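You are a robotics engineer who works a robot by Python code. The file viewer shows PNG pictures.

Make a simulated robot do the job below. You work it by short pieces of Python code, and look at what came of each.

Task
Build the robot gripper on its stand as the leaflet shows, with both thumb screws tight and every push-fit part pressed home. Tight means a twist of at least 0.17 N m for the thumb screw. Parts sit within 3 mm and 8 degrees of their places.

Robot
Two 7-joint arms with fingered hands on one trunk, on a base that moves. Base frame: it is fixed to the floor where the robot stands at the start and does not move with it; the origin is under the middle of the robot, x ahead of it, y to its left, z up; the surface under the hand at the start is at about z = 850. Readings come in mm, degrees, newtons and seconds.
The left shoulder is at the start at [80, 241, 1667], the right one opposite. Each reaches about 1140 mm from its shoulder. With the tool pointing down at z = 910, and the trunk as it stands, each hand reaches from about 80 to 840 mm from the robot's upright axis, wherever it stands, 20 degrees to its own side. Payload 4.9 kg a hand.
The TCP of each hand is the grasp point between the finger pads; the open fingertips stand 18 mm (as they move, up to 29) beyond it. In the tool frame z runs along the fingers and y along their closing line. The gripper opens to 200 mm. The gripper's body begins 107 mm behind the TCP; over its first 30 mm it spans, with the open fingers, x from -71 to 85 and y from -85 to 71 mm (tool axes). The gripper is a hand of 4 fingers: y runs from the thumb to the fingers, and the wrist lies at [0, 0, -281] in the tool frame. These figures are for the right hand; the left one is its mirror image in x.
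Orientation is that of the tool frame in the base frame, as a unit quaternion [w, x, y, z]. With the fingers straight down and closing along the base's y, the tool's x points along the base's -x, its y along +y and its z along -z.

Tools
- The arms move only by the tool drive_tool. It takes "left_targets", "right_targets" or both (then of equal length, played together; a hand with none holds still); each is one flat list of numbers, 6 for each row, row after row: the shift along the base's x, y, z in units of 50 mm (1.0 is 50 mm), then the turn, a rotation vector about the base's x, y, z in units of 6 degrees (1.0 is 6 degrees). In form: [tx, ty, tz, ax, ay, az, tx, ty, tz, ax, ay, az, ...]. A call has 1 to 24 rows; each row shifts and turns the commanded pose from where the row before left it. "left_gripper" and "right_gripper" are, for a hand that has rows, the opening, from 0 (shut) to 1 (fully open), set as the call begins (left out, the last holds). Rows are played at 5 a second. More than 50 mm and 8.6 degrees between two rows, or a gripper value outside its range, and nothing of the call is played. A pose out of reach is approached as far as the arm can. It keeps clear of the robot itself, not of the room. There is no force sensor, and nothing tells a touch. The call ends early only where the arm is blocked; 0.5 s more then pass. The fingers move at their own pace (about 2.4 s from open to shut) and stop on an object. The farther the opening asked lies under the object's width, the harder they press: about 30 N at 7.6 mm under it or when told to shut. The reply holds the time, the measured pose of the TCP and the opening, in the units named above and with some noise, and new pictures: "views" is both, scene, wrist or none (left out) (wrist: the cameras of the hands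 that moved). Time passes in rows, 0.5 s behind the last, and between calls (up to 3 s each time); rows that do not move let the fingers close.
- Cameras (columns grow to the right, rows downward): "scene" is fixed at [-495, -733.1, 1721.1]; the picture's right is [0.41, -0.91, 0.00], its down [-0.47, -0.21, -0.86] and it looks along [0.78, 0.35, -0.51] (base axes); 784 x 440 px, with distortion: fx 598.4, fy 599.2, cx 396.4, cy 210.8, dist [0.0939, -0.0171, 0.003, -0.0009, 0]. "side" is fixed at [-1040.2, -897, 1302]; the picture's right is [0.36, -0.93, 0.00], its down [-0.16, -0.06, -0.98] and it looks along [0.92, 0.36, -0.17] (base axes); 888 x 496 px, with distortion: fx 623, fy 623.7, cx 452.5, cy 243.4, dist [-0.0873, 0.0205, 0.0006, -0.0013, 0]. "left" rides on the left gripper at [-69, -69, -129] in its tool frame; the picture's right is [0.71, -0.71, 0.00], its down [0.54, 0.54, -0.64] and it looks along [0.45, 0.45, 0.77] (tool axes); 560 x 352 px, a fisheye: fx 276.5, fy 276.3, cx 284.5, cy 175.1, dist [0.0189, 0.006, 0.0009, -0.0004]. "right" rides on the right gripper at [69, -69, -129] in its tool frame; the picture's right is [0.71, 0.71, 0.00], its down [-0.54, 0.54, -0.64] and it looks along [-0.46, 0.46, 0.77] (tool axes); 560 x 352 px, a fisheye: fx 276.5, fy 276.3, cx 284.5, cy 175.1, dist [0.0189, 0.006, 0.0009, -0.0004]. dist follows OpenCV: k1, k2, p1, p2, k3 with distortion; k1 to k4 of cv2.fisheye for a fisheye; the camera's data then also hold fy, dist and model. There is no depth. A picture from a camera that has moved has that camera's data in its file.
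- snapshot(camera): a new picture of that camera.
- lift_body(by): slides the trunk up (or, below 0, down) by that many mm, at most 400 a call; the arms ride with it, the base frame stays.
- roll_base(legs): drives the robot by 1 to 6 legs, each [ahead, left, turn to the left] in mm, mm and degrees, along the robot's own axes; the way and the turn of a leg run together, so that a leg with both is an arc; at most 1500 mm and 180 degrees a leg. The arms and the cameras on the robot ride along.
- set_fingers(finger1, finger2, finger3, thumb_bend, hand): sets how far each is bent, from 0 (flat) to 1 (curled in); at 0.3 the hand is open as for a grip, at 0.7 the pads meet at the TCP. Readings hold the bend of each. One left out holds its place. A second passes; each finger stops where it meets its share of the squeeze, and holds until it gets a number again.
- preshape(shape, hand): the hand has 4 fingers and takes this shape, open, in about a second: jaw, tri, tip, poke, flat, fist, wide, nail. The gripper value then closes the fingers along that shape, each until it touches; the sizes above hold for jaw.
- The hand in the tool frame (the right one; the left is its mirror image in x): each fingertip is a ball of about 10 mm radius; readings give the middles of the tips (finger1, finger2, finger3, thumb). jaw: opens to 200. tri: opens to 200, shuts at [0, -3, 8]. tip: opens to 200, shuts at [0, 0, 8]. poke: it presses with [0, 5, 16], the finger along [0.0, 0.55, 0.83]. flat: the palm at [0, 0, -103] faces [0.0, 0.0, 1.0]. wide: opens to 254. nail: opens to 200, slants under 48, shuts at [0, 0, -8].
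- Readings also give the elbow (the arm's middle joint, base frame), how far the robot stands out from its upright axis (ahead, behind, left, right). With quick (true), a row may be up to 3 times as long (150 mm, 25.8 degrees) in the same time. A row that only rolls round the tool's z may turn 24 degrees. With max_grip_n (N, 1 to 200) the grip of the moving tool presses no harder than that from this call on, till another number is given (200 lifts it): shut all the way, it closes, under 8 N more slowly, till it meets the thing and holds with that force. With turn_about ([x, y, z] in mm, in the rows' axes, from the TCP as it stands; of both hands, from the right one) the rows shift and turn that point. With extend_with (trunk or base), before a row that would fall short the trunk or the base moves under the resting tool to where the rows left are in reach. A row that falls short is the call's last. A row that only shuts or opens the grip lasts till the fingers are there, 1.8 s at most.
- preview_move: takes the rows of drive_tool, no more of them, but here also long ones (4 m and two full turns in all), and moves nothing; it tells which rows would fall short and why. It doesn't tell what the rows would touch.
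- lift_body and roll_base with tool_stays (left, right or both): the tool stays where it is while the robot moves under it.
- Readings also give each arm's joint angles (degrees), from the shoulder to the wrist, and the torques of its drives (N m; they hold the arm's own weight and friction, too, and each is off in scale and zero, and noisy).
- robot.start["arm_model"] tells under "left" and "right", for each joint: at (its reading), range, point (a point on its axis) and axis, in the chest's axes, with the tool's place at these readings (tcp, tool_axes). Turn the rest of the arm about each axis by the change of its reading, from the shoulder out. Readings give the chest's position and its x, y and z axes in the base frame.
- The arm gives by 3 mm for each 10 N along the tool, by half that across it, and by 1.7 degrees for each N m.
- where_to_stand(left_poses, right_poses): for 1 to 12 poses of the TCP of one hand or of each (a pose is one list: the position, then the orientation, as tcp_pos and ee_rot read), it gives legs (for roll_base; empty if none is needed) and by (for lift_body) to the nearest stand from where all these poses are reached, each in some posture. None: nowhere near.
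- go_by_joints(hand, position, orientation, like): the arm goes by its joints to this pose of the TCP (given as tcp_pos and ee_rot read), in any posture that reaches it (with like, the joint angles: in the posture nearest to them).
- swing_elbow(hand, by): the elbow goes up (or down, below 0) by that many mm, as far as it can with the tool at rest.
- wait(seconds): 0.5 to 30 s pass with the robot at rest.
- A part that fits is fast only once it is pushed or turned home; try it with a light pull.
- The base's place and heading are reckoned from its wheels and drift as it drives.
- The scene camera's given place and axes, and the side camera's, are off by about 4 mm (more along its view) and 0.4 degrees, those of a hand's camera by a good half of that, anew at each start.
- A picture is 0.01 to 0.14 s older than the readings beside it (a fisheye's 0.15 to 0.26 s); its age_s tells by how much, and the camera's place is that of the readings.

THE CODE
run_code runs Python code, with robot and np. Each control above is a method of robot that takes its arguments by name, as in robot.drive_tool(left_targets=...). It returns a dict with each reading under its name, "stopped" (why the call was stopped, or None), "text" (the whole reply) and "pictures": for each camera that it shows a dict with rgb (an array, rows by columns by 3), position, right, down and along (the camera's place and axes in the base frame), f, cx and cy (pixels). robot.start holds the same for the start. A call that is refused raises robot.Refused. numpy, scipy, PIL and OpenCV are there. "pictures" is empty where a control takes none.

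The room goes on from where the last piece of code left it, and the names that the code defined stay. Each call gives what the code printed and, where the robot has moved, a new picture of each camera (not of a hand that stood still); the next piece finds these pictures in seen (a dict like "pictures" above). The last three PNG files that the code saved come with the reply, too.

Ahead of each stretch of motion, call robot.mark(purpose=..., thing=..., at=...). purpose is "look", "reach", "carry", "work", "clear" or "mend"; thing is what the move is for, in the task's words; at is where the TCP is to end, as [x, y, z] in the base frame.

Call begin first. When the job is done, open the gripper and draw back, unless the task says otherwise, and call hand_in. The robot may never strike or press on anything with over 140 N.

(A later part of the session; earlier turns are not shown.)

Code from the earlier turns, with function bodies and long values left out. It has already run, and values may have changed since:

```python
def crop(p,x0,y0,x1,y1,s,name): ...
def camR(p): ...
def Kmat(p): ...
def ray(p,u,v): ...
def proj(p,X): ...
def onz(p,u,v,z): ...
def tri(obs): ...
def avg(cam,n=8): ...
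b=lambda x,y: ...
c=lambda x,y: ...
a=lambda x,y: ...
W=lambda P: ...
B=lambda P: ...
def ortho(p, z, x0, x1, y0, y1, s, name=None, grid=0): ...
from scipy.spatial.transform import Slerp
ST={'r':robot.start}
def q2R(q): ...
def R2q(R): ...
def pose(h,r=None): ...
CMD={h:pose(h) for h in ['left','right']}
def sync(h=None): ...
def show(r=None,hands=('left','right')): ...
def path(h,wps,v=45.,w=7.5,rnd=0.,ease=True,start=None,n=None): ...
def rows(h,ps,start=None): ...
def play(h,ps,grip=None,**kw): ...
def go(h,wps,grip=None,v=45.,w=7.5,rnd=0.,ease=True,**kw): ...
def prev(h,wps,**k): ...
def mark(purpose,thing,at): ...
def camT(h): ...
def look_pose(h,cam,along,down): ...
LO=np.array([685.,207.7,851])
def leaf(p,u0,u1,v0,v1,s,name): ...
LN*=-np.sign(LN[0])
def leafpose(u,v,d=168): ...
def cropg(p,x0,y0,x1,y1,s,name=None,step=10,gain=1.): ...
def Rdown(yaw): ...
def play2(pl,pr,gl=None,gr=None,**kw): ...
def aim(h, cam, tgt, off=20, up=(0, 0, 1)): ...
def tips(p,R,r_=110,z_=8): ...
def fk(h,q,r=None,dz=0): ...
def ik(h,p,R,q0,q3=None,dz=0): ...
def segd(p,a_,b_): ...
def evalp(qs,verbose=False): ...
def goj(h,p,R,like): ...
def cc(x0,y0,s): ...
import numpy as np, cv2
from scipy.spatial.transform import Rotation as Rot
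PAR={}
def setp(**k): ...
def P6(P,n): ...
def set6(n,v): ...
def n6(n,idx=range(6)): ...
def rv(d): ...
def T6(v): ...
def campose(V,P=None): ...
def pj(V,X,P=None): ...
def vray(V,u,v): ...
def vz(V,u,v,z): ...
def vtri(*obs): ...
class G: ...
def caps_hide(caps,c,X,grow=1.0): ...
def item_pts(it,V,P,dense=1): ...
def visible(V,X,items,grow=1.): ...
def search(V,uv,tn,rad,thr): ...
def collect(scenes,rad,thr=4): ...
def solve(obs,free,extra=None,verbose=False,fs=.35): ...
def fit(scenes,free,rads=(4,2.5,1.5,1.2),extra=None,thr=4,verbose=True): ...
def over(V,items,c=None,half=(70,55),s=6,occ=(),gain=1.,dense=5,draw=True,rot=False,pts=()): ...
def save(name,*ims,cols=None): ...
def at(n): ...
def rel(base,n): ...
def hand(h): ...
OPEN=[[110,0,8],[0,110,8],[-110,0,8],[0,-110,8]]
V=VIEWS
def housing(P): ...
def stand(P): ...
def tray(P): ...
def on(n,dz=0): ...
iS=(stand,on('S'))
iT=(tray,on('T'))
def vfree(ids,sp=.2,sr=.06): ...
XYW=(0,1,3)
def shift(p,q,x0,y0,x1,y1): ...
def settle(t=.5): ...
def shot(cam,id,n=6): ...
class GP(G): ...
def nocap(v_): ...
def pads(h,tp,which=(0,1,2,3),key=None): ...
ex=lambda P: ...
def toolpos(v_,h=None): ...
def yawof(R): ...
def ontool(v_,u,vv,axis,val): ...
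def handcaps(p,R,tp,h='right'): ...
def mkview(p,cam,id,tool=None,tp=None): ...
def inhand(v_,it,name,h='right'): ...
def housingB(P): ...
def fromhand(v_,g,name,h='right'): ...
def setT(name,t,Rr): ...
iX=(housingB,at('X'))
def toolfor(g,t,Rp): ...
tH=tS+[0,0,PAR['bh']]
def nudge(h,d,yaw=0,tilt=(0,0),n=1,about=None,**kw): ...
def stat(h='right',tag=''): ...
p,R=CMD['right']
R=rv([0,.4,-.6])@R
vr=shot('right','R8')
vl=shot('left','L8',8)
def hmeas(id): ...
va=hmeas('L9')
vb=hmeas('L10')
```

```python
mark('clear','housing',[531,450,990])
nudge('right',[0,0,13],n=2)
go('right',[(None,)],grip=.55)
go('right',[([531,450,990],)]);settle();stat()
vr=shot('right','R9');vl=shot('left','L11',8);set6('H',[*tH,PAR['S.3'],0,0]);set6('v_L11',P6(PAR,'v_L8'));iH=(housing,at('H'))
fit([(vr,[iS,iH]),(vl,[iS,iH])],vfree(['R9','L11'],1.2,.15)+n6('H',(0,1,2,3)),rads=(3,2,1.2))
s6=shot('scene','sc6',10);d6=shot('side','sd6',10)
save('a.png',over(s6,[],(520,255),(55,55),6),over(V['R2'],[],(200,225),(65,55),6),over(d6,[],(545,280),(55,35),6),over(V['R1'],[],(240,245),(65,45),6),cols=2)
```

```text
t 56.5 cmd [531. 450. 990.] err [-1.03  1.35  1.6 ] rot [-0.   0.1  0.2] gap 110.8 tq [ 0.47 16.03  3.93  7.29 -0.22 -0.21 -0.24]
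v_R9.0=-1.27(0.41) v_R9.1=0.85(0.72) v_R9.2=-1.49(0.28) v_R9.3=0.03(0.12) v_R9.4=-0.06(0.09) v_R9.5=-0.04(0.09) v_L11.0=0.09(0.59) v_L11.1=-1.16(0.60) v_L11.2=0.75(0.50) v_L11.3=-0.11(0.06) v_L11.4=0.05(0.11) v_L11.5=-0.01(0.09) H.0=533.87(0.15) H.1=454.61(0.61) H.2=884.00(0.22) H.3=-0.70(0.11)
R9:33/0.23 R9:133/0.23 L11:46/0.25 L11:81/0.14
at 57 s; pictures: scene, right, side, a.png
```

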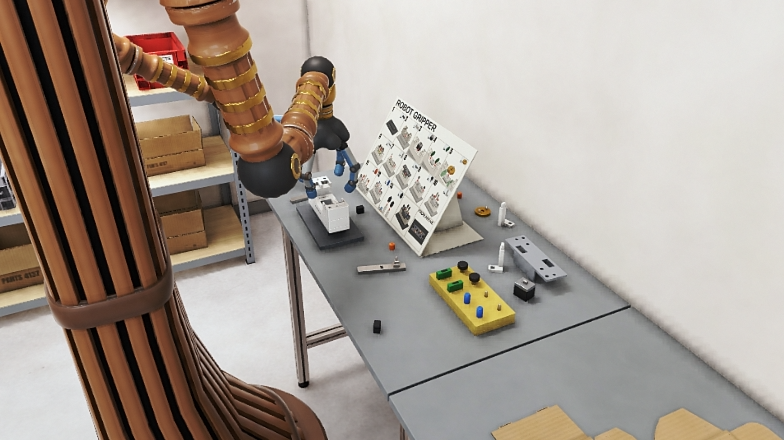

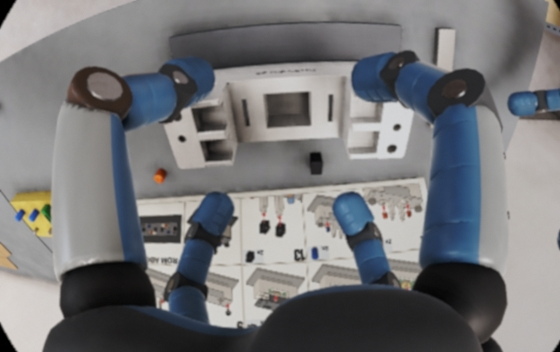

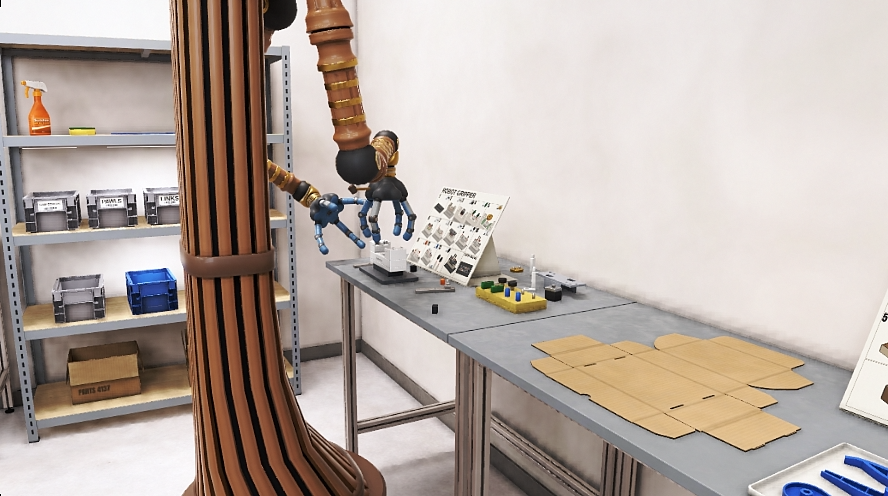

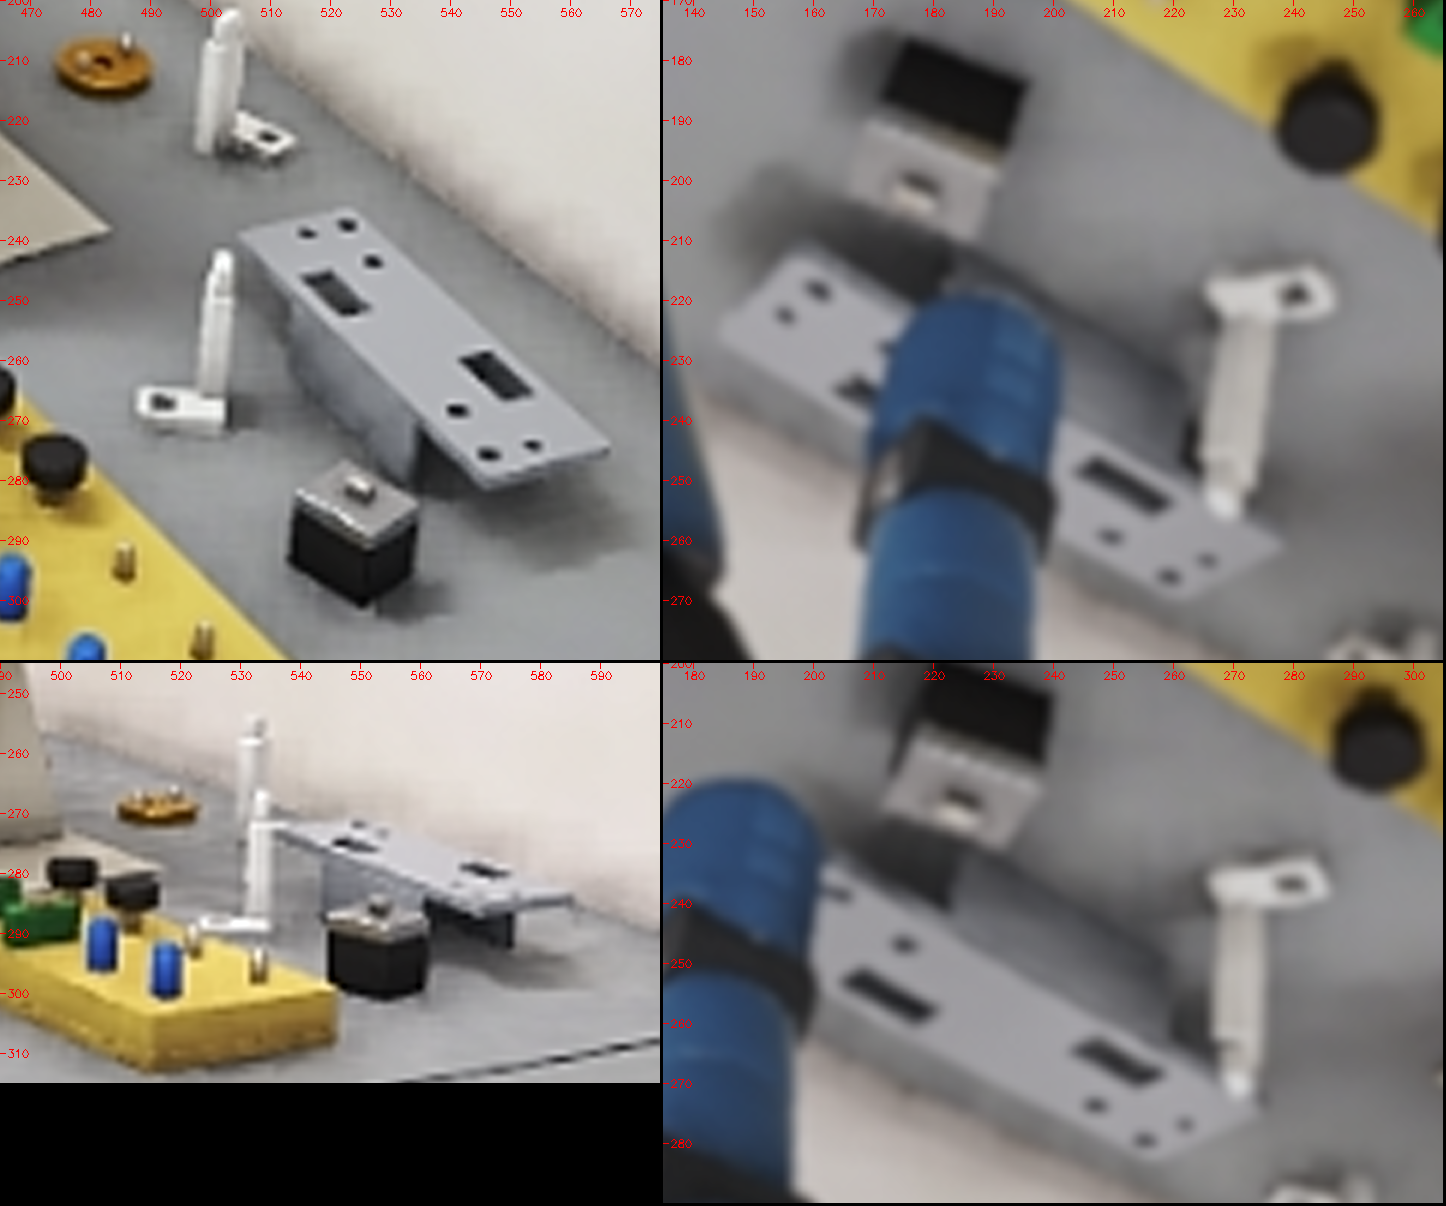

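```python
s_=cc(465,200,6);r2_=cc(135-663/6,170,6);r1_=cc(175-663/6,200-663/6,6)
for n,o in [('shaft',[(s6,*s_(360,485)),(V['R2'],*r2_(914,197)),(V['R1'],*r1_(960,808))]),('mot corner',[(s6,*s_(369,539)),(V['R2'],*r2_(868,121))]),('mot corner2',[(s6,*s_(297,490)),(V['R2'],*r2_(1000,166))]),
 ('cov dFR',[(s6,*s_(489,454)),(V['R2'],*r2_(817,290))]),('cov sR',[(s6,*s_(533,445)),(V['R2'],*r2_(785,316))]),('cov sL',[(s6,*s_(308,233)),(V['R2'],*r2_(1207,560)),(V['R1'],*r1_(1185,1125))]),('cov dBL',[(s6,*s_(347,225)),(V['R2'],*r2_(1169,577)),(V['R1'],*r1_(1144,1140))]),
 ('cov bFR',[(s6,*s_(457,411)),(V['R1'],*r1_(904,944))]),('cov bBL',[(s6,*s_(373,262)),(V['R2'],*r2_(1111,537)),(V['R1'],*r1_(1096,1105))]),('f1 hole',[(s6,*s_(163,402)),(V['R2'],*r2_(1296,294)),(V['R1'],*r1_(1291,883))]),('f1 top',[(s6,*s_(224,254)),(V['R2'],*r2_(1224,505)),(V['R1'],*r1_(1237,1087))])]:
    print(n,*vtri(*o))
print([vz(s6,*s_(*q),884) for q in[(297,490),(345,461),(417,500),(369,539)]],vz(s6,*s_(363,607),851))
def motor(P):
    g=G();w,l,h=P['mw'],P['ml'],P['mh'];g.block(-w,w,-l,l,0,h,5,3,m=.2);g.rect(-w,w,-l,l,h-P['mc'],4,.2)
    g.block(-P['msx'],P['msx'],-P['msy'],P['msy'],h,h+P['msh'],2,0,False,.3);return g
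setp(mw=14.5,ml=17.5,mh=33,mc=5,msx=3,msy=4,msh=6)
```

```text
shaft [834.89 -19.86 889.88] [0.5, 0.3, 0.8]
mot corner [825.26 -41.25 884.51] [0.3, 0.4]
mot corner2 [816.08  -7.21 884.29] [0.6, 0.9]
cov dFR [894.07 -21.19 887.49] [0.2, 0.2]
cov sR [913.53 -22.8  886.9 ] [0.1, 0.2]
cov sL [922.66 136.61 885.64] [0.2, 0.3, 0.1]
cov dBL [940.13 133.42 886.58] [0.2, 0.2, 0.1]
cov bFR [900.74   6.97 887.14] [0.0, 0.1]
cov bBL [933.35 106.17 886.69] [0.1, 0.2, 0.2]
f1 hole [825.15  93.01 856.59] [0.3, 0.4, 0.0]
f1 top [849.12  95.08 918.93] [0.7, 0.8, 0.3]
[array([817.99,  -5.68, 884.  ]), array([845.19,   1.79, 884.  ]), array([855.43, -29.33, 884.  ]), array([824.99, -41.26, 884.  ])] [827.02 -40.8  851.  ]
at 57 s; pictures: none, as the robot has not moved
```

```python
def cover(P):
    g=G();w,l,t_=P['cw'],P['cl'],P['ct']   # origin: centre of the plate's underside
    g.block(-w,w,-l,l,0,t_,8,0,m=.08)
    for s in(1,-1):
        a_,b_=sorted([s*w,s*(w-P['cst'])]);g.solid(a_,b_,-P['csl'],P['csl'],-P['csh'],0)
        g.line((s*w,-P['csl'],-P['csh']),(s*w,P['csl'],-P['csh']),6)
        for u_ in(1,-1): g.line((s*w,u_*P['csl'],-P['csh']),(s*w,u_*P['csl'],0),3,.25)
        g.circ(0,s*P['hsy'],t_,P['csr'],8);g.circ(s*P['hdx'],s*P['hdy'],t_,P['cdr'],8);g.circ(s*P['cbx'],s*P['cby'],t_,P['cbr'],8)
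        x0,x1=sorted([-s*P['cwx0'],-s*P['cwx1']]);y0,y1=sorted([s*P['cwy0'],s*P['cwy1']]);g.rect(x0,x1,y0,y1,t_,3,.25)
    return g
setp(cw=28.4,cl=90,ct=4,cst=3,csl=44,csh=31,csr=3,cdr=3.5,cbx=13.5,cby=50.5,cbr=3.5,cwx0=7,cwx1=20,cwy0=22,cwy1=52)
set6('C0',[917.6,56.6,882.5,-3.2,0,0]);iC0=(cover,at('C0'));set6('M0',[835.6,-18.6,0,16,0,0]);iM0=(motor,on('M0'))
sc=[(s6,[iM0,iC0]),(d6,[iM0,iC0]),(V['R1'],[iM0,iC0]),(V['R2'],[iM0,iC0])]
for k in['R1','R2']: V[k]['caps']=handcaps(*V[k]['tool']['right'],OPEN)
fit(sc,n6('M0',XYW)+n6('C0',(0,1,2,3))+['mw','ml','mh','cw','cl','csl','csh','cbx','cby','cwx0','cwx1','cwy0','cwy1','csr','cdr','cbr'],rads=(2.5,1.5,1.2))
save('a.png',over(s6,[iM0,iC0],(535,270),(40,40),7),over(V['R1'],[iM0,iC0],(238,243),(50,45),6))
po,Ro=aim('left',np.array([367.,721,1085]),[534,454,945],off=18,up=(-.85,-.53,0));print(po,Ro,tips(po,Ro))
pl=path('left',[(po,Ro)]);print(len(pl),[int(tips(*x)[:,2].min()) for x in pl],[int(tips(*x)[:,0].max()) for x in pl])
prev('left',[(po,Ro)])
prev('right',[([600,250,1020],Rdown(30)),([800,-20,990],Rdown(16)),([835,-19,885],Rdown(16))])
```

```text
M0.0=835.51(0.25) M0.1=-19.52(0.17) M0.3=17.54(0.63) C0.0=916.17(0.29) C0.1=55.65(0.22) C0.2=883.82(0.22) C0.3=-2.67(0.13) mw=15.85(0.21) ml=17.69(0.12) mh=32.96(0.24) cw=27.81(0.23) cl=89.90(0.23) csl=44.54(0.38) csh=35.75(0.50) cbx=13.54(0.32) cby=49.86(0.28) cwx0=7.06(0.42) cwx1=20.04(0.40) cwy0=20.50(0.32) cwy1=51.24(0.30) csr=3.04(0.22) cdr=3.69(0.19) cbr=3.64(0.20)
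sc6:55/0.20 sc6:131/0.14 sd6:52/0.26 sd6:125/0.53 R1:55/0.34 R1:103/0.15 R2:48/0.23 R2:103/0.26
[ 408.19  577.52 1021.74] [[-0.28 -0.58  0.77]
 [-0.8  -0.31 -0.52]
 [ 0.54 -0.75 -0.38]] [[ 383.86  485.84 1078.02]
 [ 350.47  539.4   935.83]
 [ 444.77  660.85  959.44]
 [ 478.16  607.29 1101.62]]
14 [910, 905, 902, 901, 901, 903, 906, 911, 918, 926, 936, 942, 937, 935] [544, 534, 536, 536, 535, 533, 529, 523, 517, 509, 499, 489, 481, 478]
left hand would fall short: row 4, 5, 6, 7, 8, 9, 10, 11, 12, 13 (row 4: joint 7 at its end (1 is at the shoulder); short by 6.0 mm and 6.0 degrees; another posture of the arm reaches the last pose; with extend_with the robot looks for a place from which the rows are in reach)
left fingertips at the last pose, as now bent (base frame): [[763.0, 219.0, 959.0], [613.0, 186.0, 936.0], [604.0, 124.0, 1078.0], [755.0, 156.0, 1101.0]]
every row is in reach
right fingertips at the last pose, as now bent (base frame): [[654.0, -492.0, 877.0], [687.0, -578.0, 877.0], [601.0, -610.0, 877.0], [568.0, -525.0, 877.0]]
at 57 s; pictures: scene, side, a.png
```

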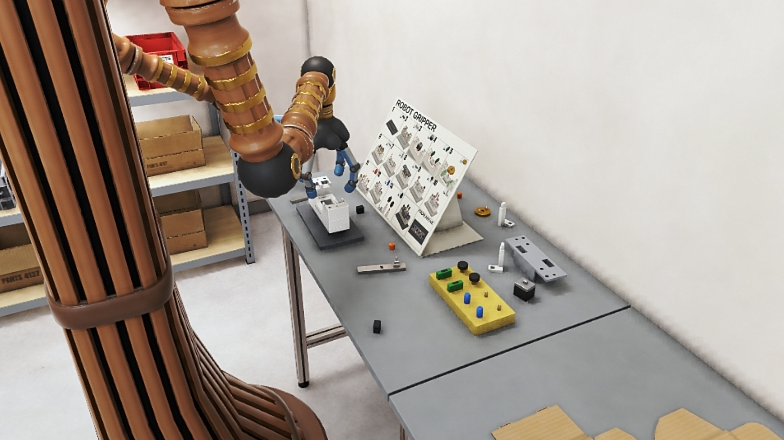

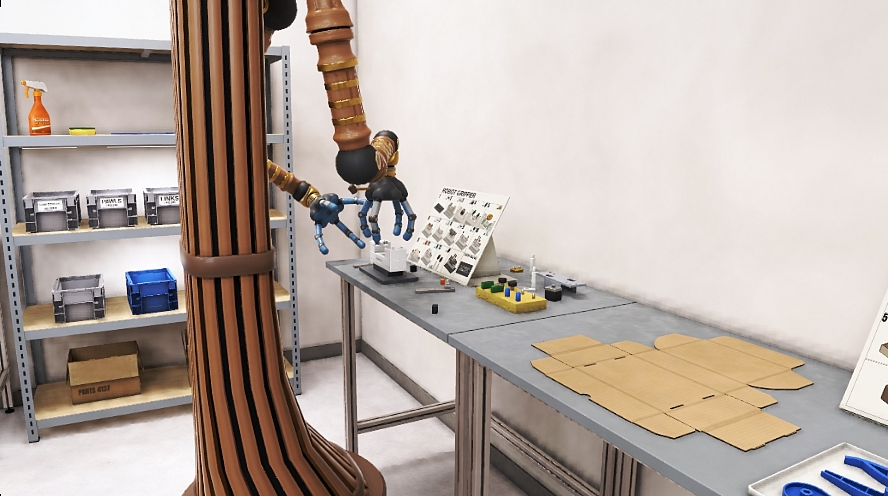

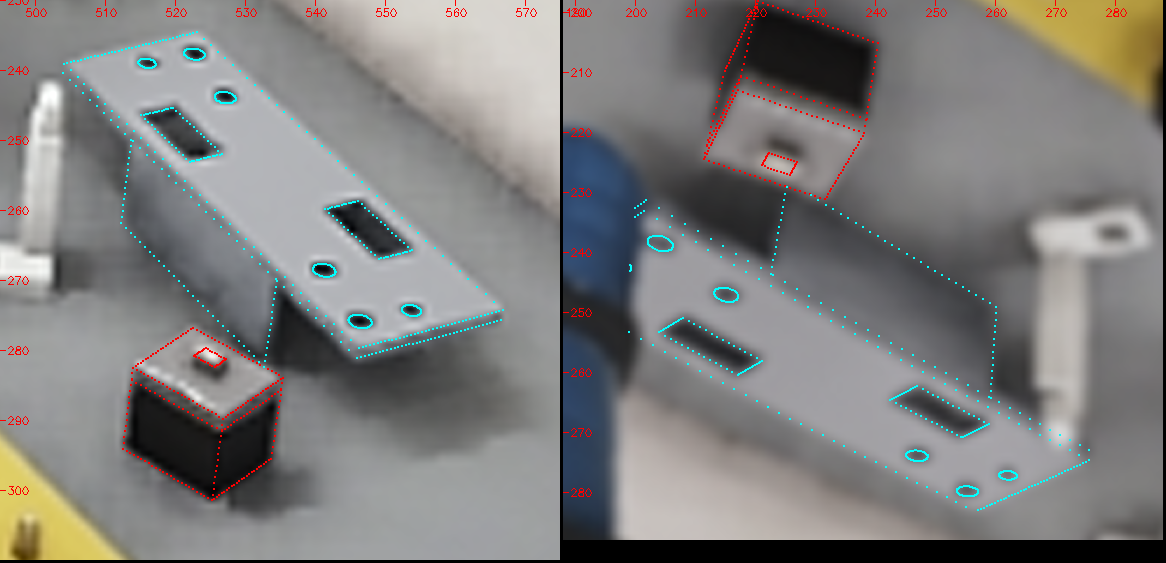

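```python
def obs_pose(az,el,d,T=(534,454,950),off=25):
    a_,e_=np.radians([az,el]);cam=np.array(T)+d*np.array([np.sin(a_)*np.cos(e_),np.cos(a_)*np.cos(e_),np.sin(e_)]);return aim('left',cam,T,off=off)+(cam,)
ql=np.array(ST['r']['left_joint angles'])
for az in(15,25,32):
    po,Ro,cam=obs_pose(az,22,345);q,e=ik('left',po,Ro,ql);print(az,cam,po,po-281*Ro[:,2],q,round(e,1),fk('left',q)[2][3])
po,Ro,cam=obs_pose(27,22,345)
pl=path('left',[((CMD['left'][0]+po)/2+[0,25,25],Slerp([0,1],Rot.from_matrix([CMD['left'][1],Ro]))(.5).as_matrix()),(po,Ro)],rnd=2);print(len(pl),[int(tips(*x)[:,2].min()) for x in pl],[int(((tips(*x)-LO)@LN).min()) for x in pl])
print(robot.preview_move(left_targets=rows('left',pl))['text'])
```

```text
15 [ 616.79  762.98 1079.24] [ 575.32  606.25 1078.42] [ 633.35  823.38 1247.07] [ -91.24  -57.98   63.96   92.7   109.72  -75.26 -149.29] 0.0 [ 263.23  912.72 1411.4 ]
25 [ 669.19  743.91 1079.24] [ 601.13  596.76 1078.42] [ 695.98  800.52 1247.07] [-102.23  -59.5    66.41   85.76  112.73  -79.58 -155.05] 0.0 [ 334.89  903.91 1422.91]
32 [ 703.51  725.27 1079.24] [ 618.02  587.51 1078.42] [ 737.01  778.2  1247.07] [-107.    -53.94   74.94   80.87  105.9   -89.69 -156.58] 0.0 [ 359.84  871.21 1392.4 ]
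9 [921, 940, 957, 972, 985, 996, 1003, 1009, 1011] [151, 141, 129, 117, 104, 91, 76, 66, 63]
every row is in reach
left fingertips at the last pose, as now bent (base frame): [[851.0, 152.0, 1011.0], [765.0, 115.0, 1136.0], [826.0, -28.0, 1135.0], [912.0, 8.0, 1011.0]]
at 57 s; pictures: scene, side
```

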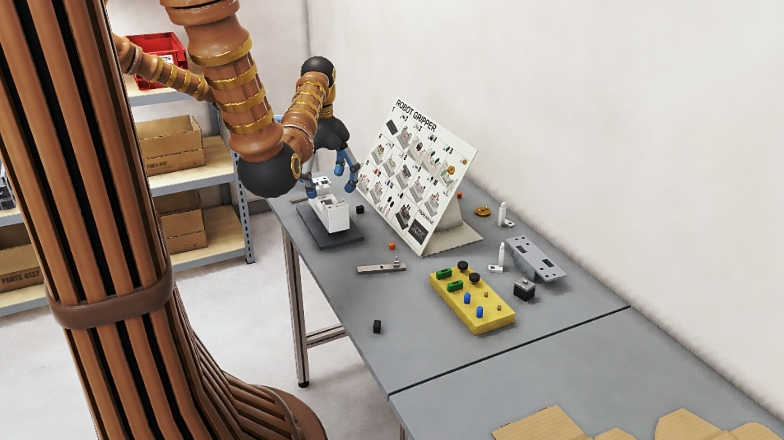

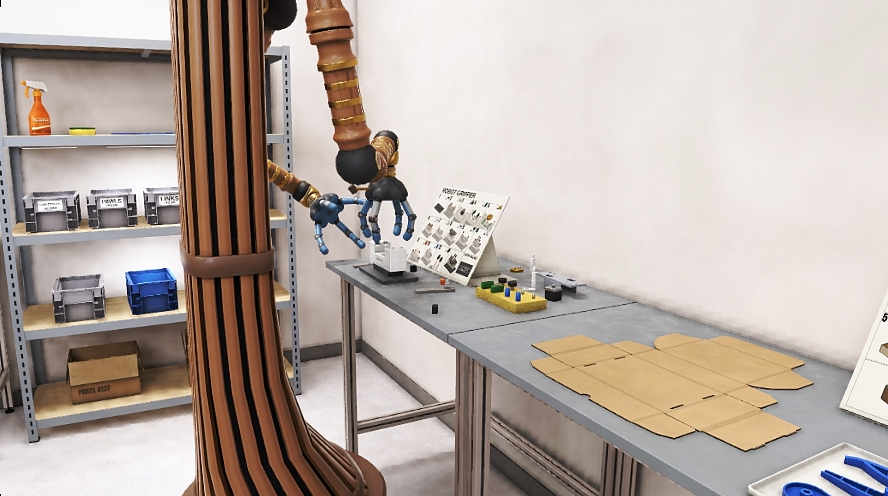

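```python
po,Ro,cam=obs_pose(27,22,355,off=26);OBS=(po,Ro)
pl=path('left',[((CMD['left'][0]+po)/2+[0,30,25],Slerp([0,1],Rot.from_matrix([CMD['left'][1],Ro]))(.5).as_matrix()),(po,Ro)],rnd=2,n=14)
pr=path('right',[([570,250,1010],Rdown(32)),([790,0,990],Rdown(17.5))],rnd=2)
mark('reach','motor',[835,-19.5,887])
play2([CMD['left']]*2+pl,pr,gl=0)
ST['r']=robot.preshape(shape='tip',hand='right');show();print(ST['r']['right_fingertips'],ST['r']['left_fingertips'])
vr=shot('right','R10');vl=shot('left','L12',8)
fit([(vr,[iM0,iC0])],vfree(['R10'],1.2,.15),rads=(4,2,1.2))
fit([(vl,[iS,iH])],vfree(['L12'],1.5,.2),rads=(4,2,1.2))
save('a.png',over(vr,[iM0,iC0],None,(60,55),6),over(vl,[iS,iH],tH+[0,0,50],(70,55),6,rot=True))
```

```text
t 61.4 stopped None
left pos [ 611.13  601.05 1084.5 ] err [ 0.85 -1.55 -0.49] roterr [-0.09  0.4   0.09] yaw -176.6 gap 69.6 q [ -99.9  -50.    77.8   83.6  102.5  -92.9 -153.9] elb [ 318.57  861.66 1370.7 ]
right pos [786.68  -1.61 988.8 ] err [-3.32 -1.61 -1.2 ] roterr [ 0.08 -0.14  0.07] yaw 17.6 gap 195.3 q [ 27.6  16.6 -28.4  84.3   8.1 -98.6 -16.9] elb [ 366.51    0.37 1246.3 ]
[[140.7, -0.4, -7.9], [0.4, 109.5, 8.9], [-142.9, 0.0, -9.7], [-0.2, -109.2, 9.1]] [[-45.1, 0.0, 7.9], [0.2, 45.7, 8.2], [45.4, 0.1, 7.8], [-0.3, -44.7, 8.4]]
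v_R10.0=-0.08(0.46) v_R10.1=-0.68(0.59) v_R10.2=0.27(0.48) v_R10.3=-0.09(0.10) v_R10.4=0.02(0.11) v_R10.5=-0.17(0.07)
R10:47/0.42 R10:110/0.22
v_L12.0=1.69(0.67) v_L12.1=0.32(0.49) v_L12.2=-1.41(0.64) v_L12.3=-0.08(0.07) v_L12.4=-0.13(0.13) v_L12.5=0.01(0.09)
L12:6/0.81 L12:147/0.17
at 63 s; pictures: scene, right, left, side, a.png
```

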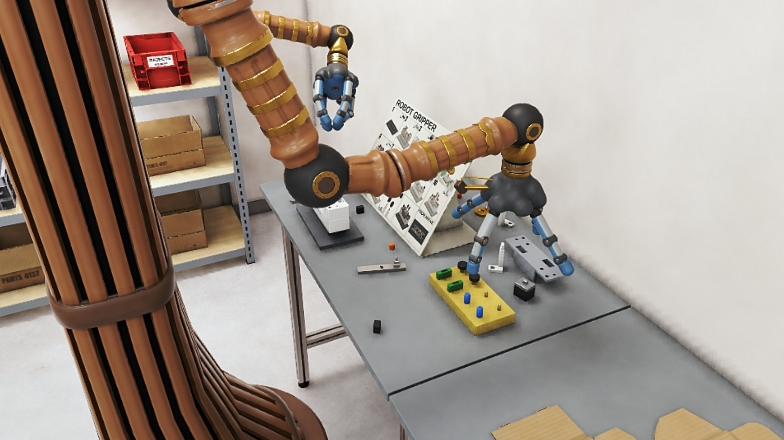

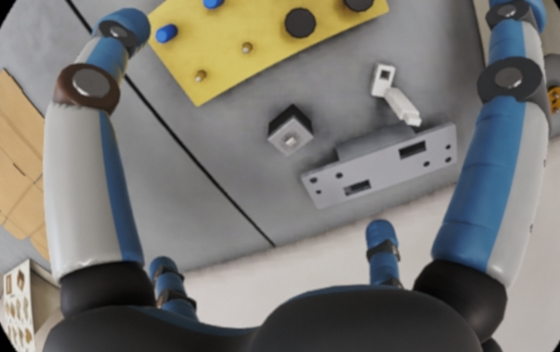

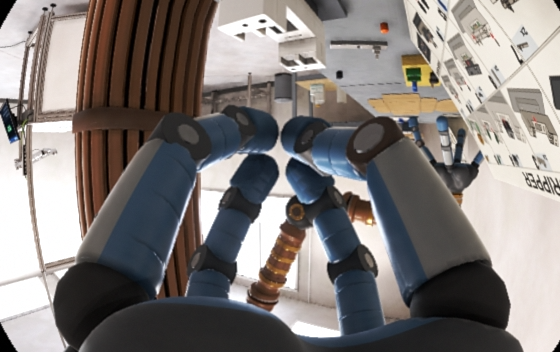

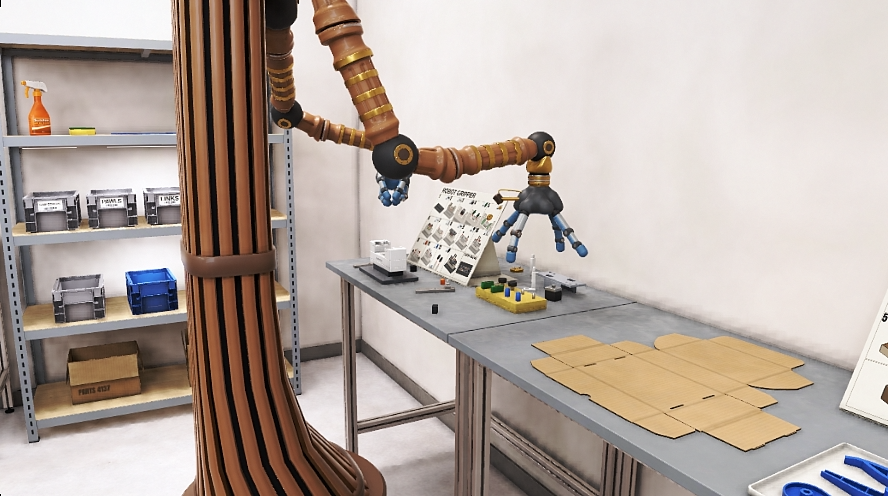

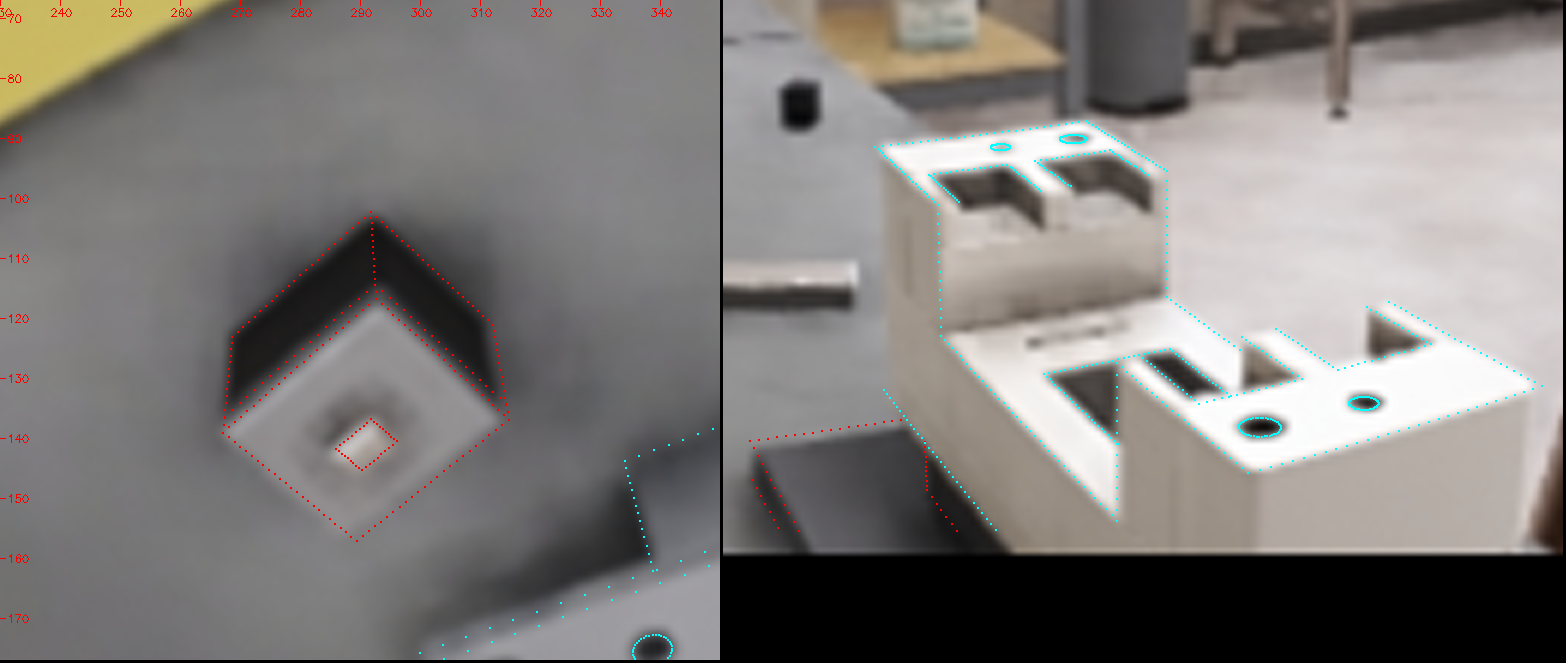

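```python
settle();show();print(ST['r']['right_fingertips'],ST['r']['left_fingertips'])
vr=shot('right','R10')
fit([(vr,[iM0,iC0,iT]),(s6,[iM0,iC0]),(V['R2'],[iM0,iC0])],vfree(['R10'],1.2,.15)+n6('M0',XYW)+['mw','ml','mh','mc','msx','msy','msh'],rads=(3,2,1.2))
print(toolpos(vr)[0])
pm_=P6(PAR,'M0');off=toolpos(vr)[0]-CMD['right'][0]
go('right',[([pm_[0]-1,pm_[1],935],Rdown(pm_[3])),([pm_[0]-1,pm_[1],912],)],grip=39/200,rnd=.3,v=25);settle();show(hands=['right']);print(ST['r']['right_fingertips'])
vr=shot('right','R11')
fit([(vr,[iM0,iC0]),(V['R10'],[iM0,iC0]),(s6,[iM0])],vfree(['R11'],1.2,.15)+n6('M0',XYW)+['mw','ml','mh','mc','msx','msy','msh'],rads=(4,2,1.2))
p,R=toolpos(vr);print(p,yawof(R),R[:,2])
save('a.png',over(vr,[iM0,iC0,pads('right',ST['r']['right_fingertips'],(1,3))],(283,140),(110,85),5))
```

```text
t 63.8 stopped None
left pos [ 611.21  601.11 1084.6 ] err [ 0.93 -1.49 -0.39] roterr [-0.17  0.13  0.05] yaw -176.7 gap 0.0 q [ -99.9  -50.    77.8   83.6  102.5  -92.9 -153.9] elb [ 318.57  861.66 1370.7 ]
right pos [786.6   -1.67 988.7 ] err [-3.4  -1.67 -1.3 ] roterr [-0.03 -0.11  0.07] yaw 17.6 gap 198.8 q [ 27.6  16.6 -28.4  84.3   8.1 -98.6 -16.9] elb [ 366.51    0.37 1246.3 ]
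[[146.6, 0.2, -12.7], [0.4, 109.5, 8.9], [-146.0, -0.7, -12.9], [-0.1, -110.3, 7.8]] [[-11.1, 0.0, 11.2], [-0.4, 10.4, 10.7], [12.0, 0.5, 10.5], [-0.2, -9.9, 9.8]]
v_R10.0=-0.41(0.44) v_R10.1=-0.74(0.54) v_R10.2=0.76(0.35) v_R10.3=-0.10(0.09) v_R10.4=0.04(0.09) v_R10.5=-0.14(0.06) M0.0=834.91(0.18) M0.1=-20.04(0.11) M0.3=16.55(0.53) mw=15.32(0.13) ml=17.89(0.10) mh=33.49(0.25) mc=-0.00(0.30) msx=3.33(0.23) msy=4.55(0.24) msh=6.87(0.38)
R10:61/0.23 R10:114/0.21 R10:19/0.15 sc6:63/0.17 sc6:131/0.14 R2:52/0.25 R2:103/0.25
[787.15  -2.87 988.87]
t 66.5 stopped None
right pos [834.37 -19.55 911.2 ] err [ 0.46  0.49 -0.8 ] roterr [-0.22  0.07 -0.06] yaw 16.5 gap 47.1 q [ 23.5  24.4 -27.4  62.5  10.8 -84.3 -16.2] elb [ 419.75  -15.   1275.1 ]
[[146.6, 0.2, -12.7], [-0.7, 30.8, 7.7], [-146.0, -0.7, -12.9], [0.4, -37.1, 7.6]]
v_R11.0=-0.08(0.33) v_R11.1=-1.08(0.43) v_R11.2=0.09(0.39) v_R11.3=-0.04(0.11) v_R11.4=0.09(0.11) v_R11.5=-0.15(0.08) M0.0=834.81(0.13) M0.1=-20.12(0.09) M0.3=15.60(0.35) mw=14.94(0.08) ml=17.99(0.07) mh=33.58(0.22) mc=-0.02(0.23) msx=2.89(0.17) msy=4.54(0.17) msh=7.08(0.29)
R11:58/0.11 R11:45/0.29 R10:62/0.23 R10:114/0.21 sc6:63/0.14
[833.24 -21.74 910.68] 16.39955430549281 [-0. -0. -1.]
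at 67 s; pictures: scene, right, left, side, a.png
```

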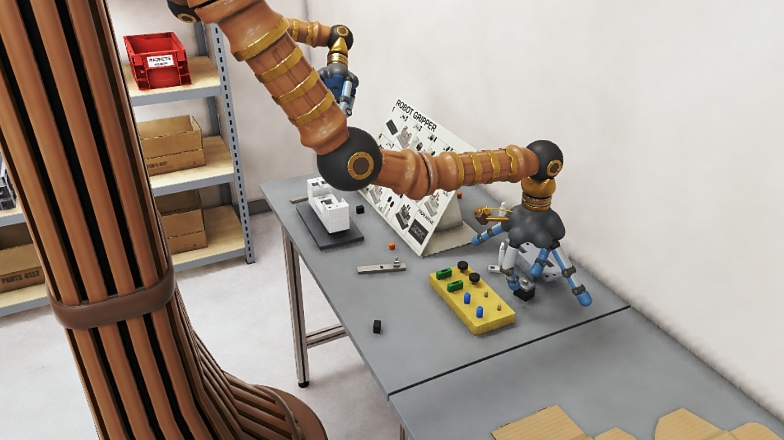

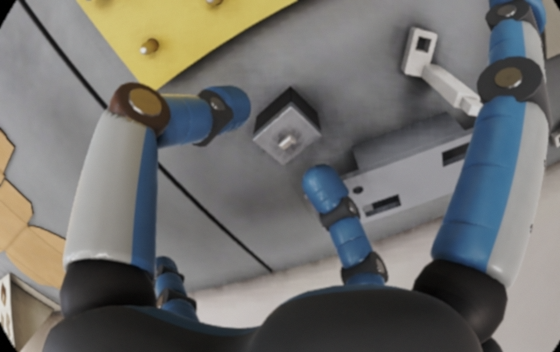

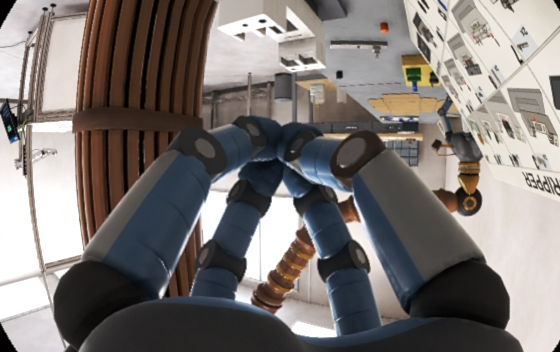

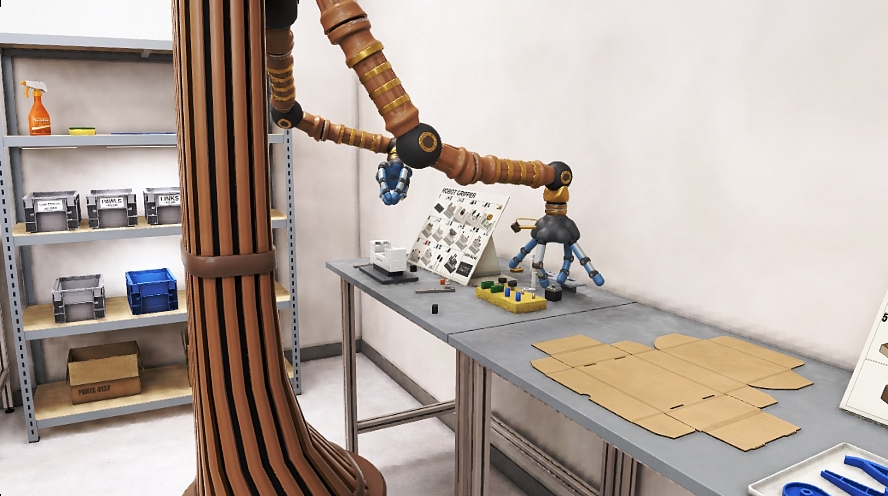

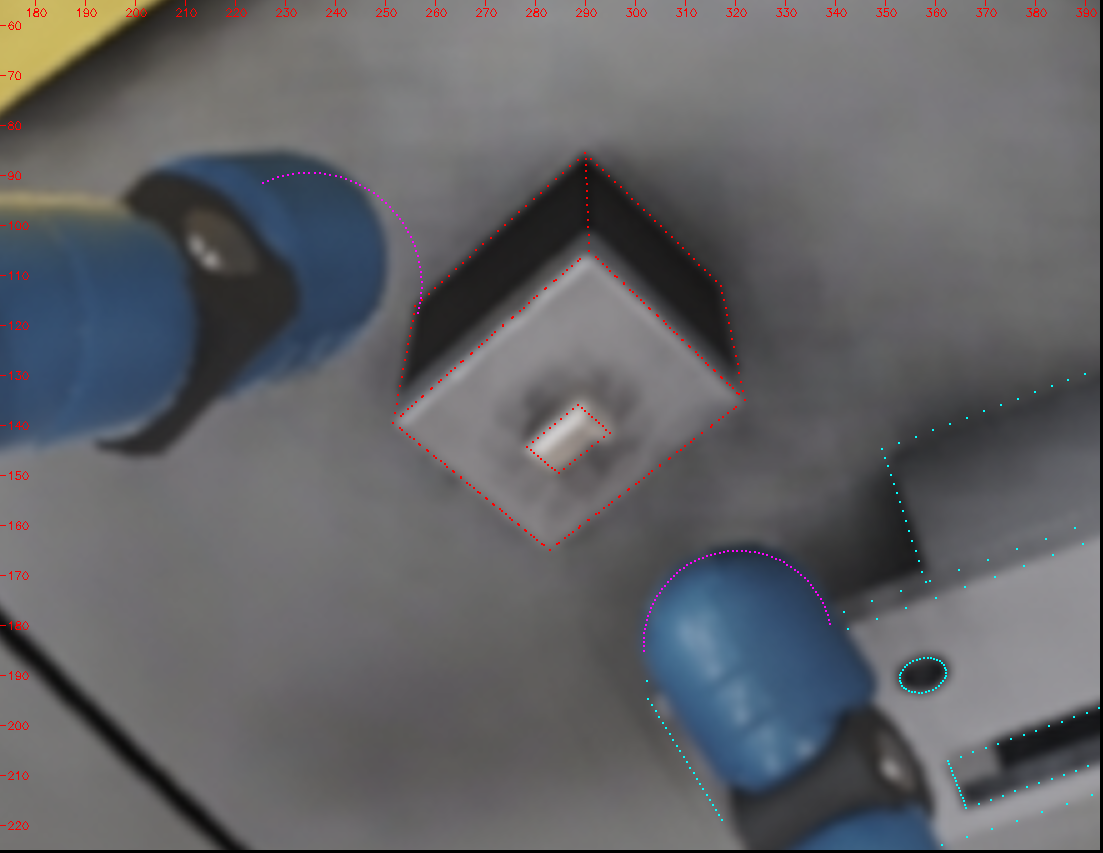

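```python
def fwait(h='right',n=6):
    for i in range(n):
        a_=np.array(ST['r'][h+'_fingertips']);settle()
        if np.abs(np.array(ST['r'][h+'_fingertips'])-a_).max()<1.3: break
def delta(h,d,yaw=None): 
    p,R=CMD[h];return (p+np.array(d,float),R if yaw is None else rv([0,0,yaw])@R)
go('right',[delta('right',[.9,1.5,-4],-.7),delta('right',[.9,1.5,-24],-.7)],v=14);stat();print(ST['r']['right_fingertips'])
go('right',[(None,)],grip=0);fwait();stat();print(ST['r']['right_fingertips'])
vr=shot('right','R12');set6('X',P6(PAR,'M0')+[0,0,PAR['zt'],0,0,0]);iXm=(motor,at('X'))
fit([(vr,[iXm,iC0])],vfree(['R12'],1.,.15)+n6('X',XYW),rads=(4,2,1.2));inhand(vr,iXm,'gM')
save('a.png',over(vr,[iXm,iC0,pads('right',ST['r']['right_fingertips'],(1,3))],(283,150),(90,75),5))
```

```text
t 67.5 cmd [834.81 -18.54 888.  ] err [-0.14 -0.9   7.1 ] rot [-0.1 -0.3  0.1] gap 39.4 tq [ 0.8  19.41  3.54  2.12 -0.23  0.41 -0.29]
[[146.6, 0.2, -12.7], [-0.1, 14.8, 0.0], [-146.0, -0.7, -12.9], [0.3, -30.0, 8.4]]
 t 70.7 cmd [834.81 -18.54 888.  ] err [-0.48  0.13 -1.3 ] rot [-0.2  0.1  0.2] gap 30.0 tq [ 0.89 30.25  3.88  7.06 -0.32 -0.24 -0.34]
[[116.1, -0.1, 6.7], [0.1, 26.0, 8.4], [-116.2, 0.7, 7.0], [0.2, -22.4, 7.1]]
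v_R12.0=0.08(0.64) v_R12.1=1.90(0.53) v_R12.2=-0.79(0.56) v_R12.3=0.08(0.13) v_R12.4=0.05(0.13) v_R12.5=0.14(0.14) X.0=834.73(0.40) X.1=-15.32(0.32) X.3=16.72(0.72)
R12:17/0.06 R12:13/0.29
gM [  0.14   1.24 -34.     0.52   0.15  -0.09]
at 71 s; pictures: scene, right, side, a.png
```

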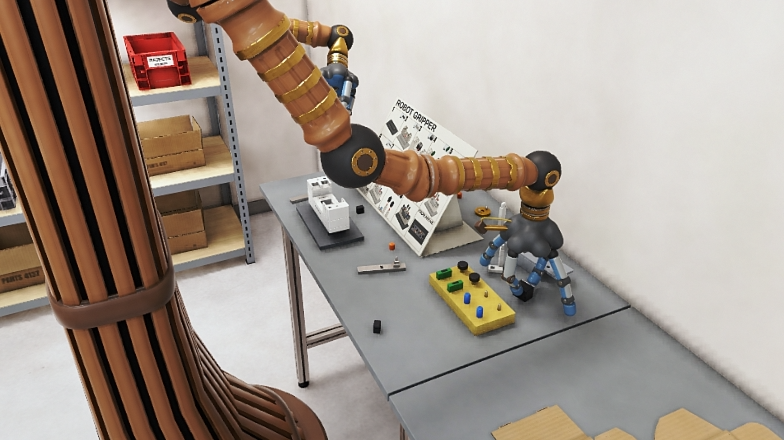

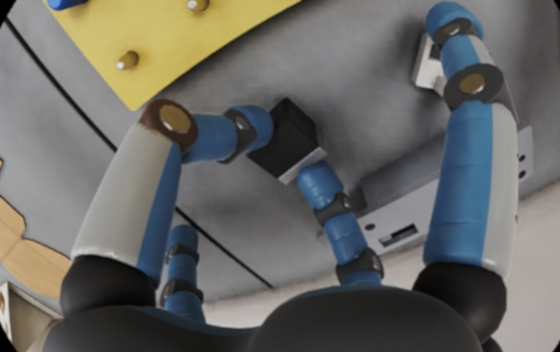

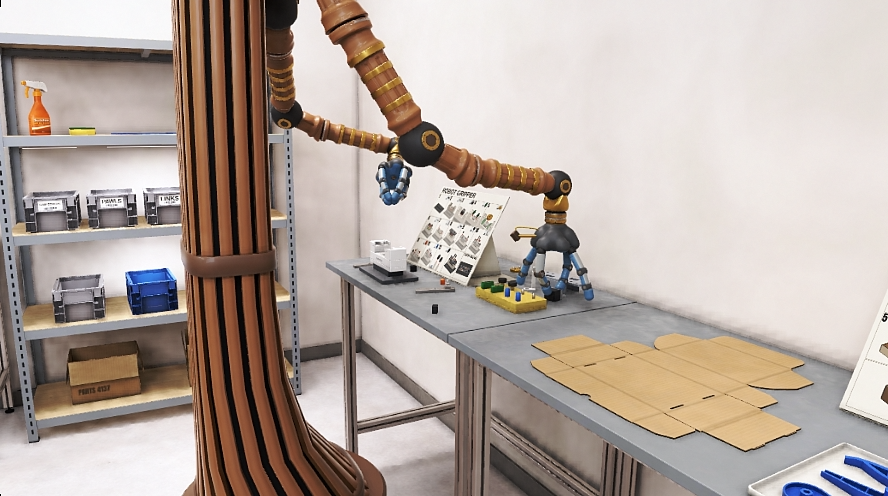

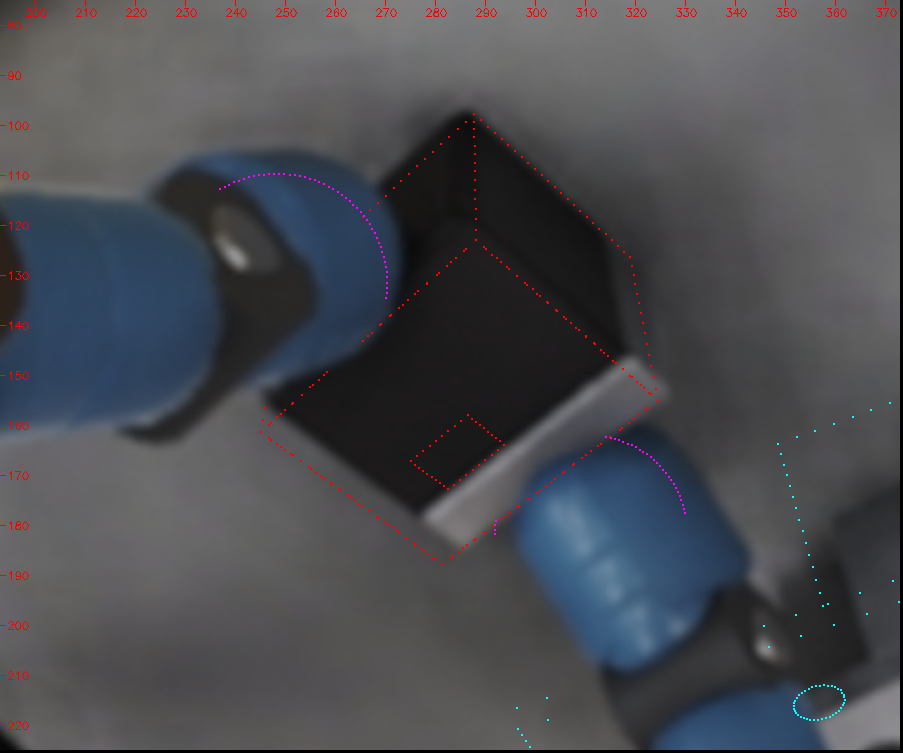

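```python
s7=shot('scene','sc7',8);d7=shot('side','sd7',8)
save('a.png',over(s6,[],(525,275),(50,40),6),over(s7,[iC0],(525,275),(50,40),6),over(d6,[],(555,285),(50,25),6),over(d7,[],(555,285),(50,25),6),cols=2)
save('b.png',over(vr,[iC0],(340,150),(150,120),4,gain=2.))
```

```text
at 71 s; pictures: a.png, b.png
```

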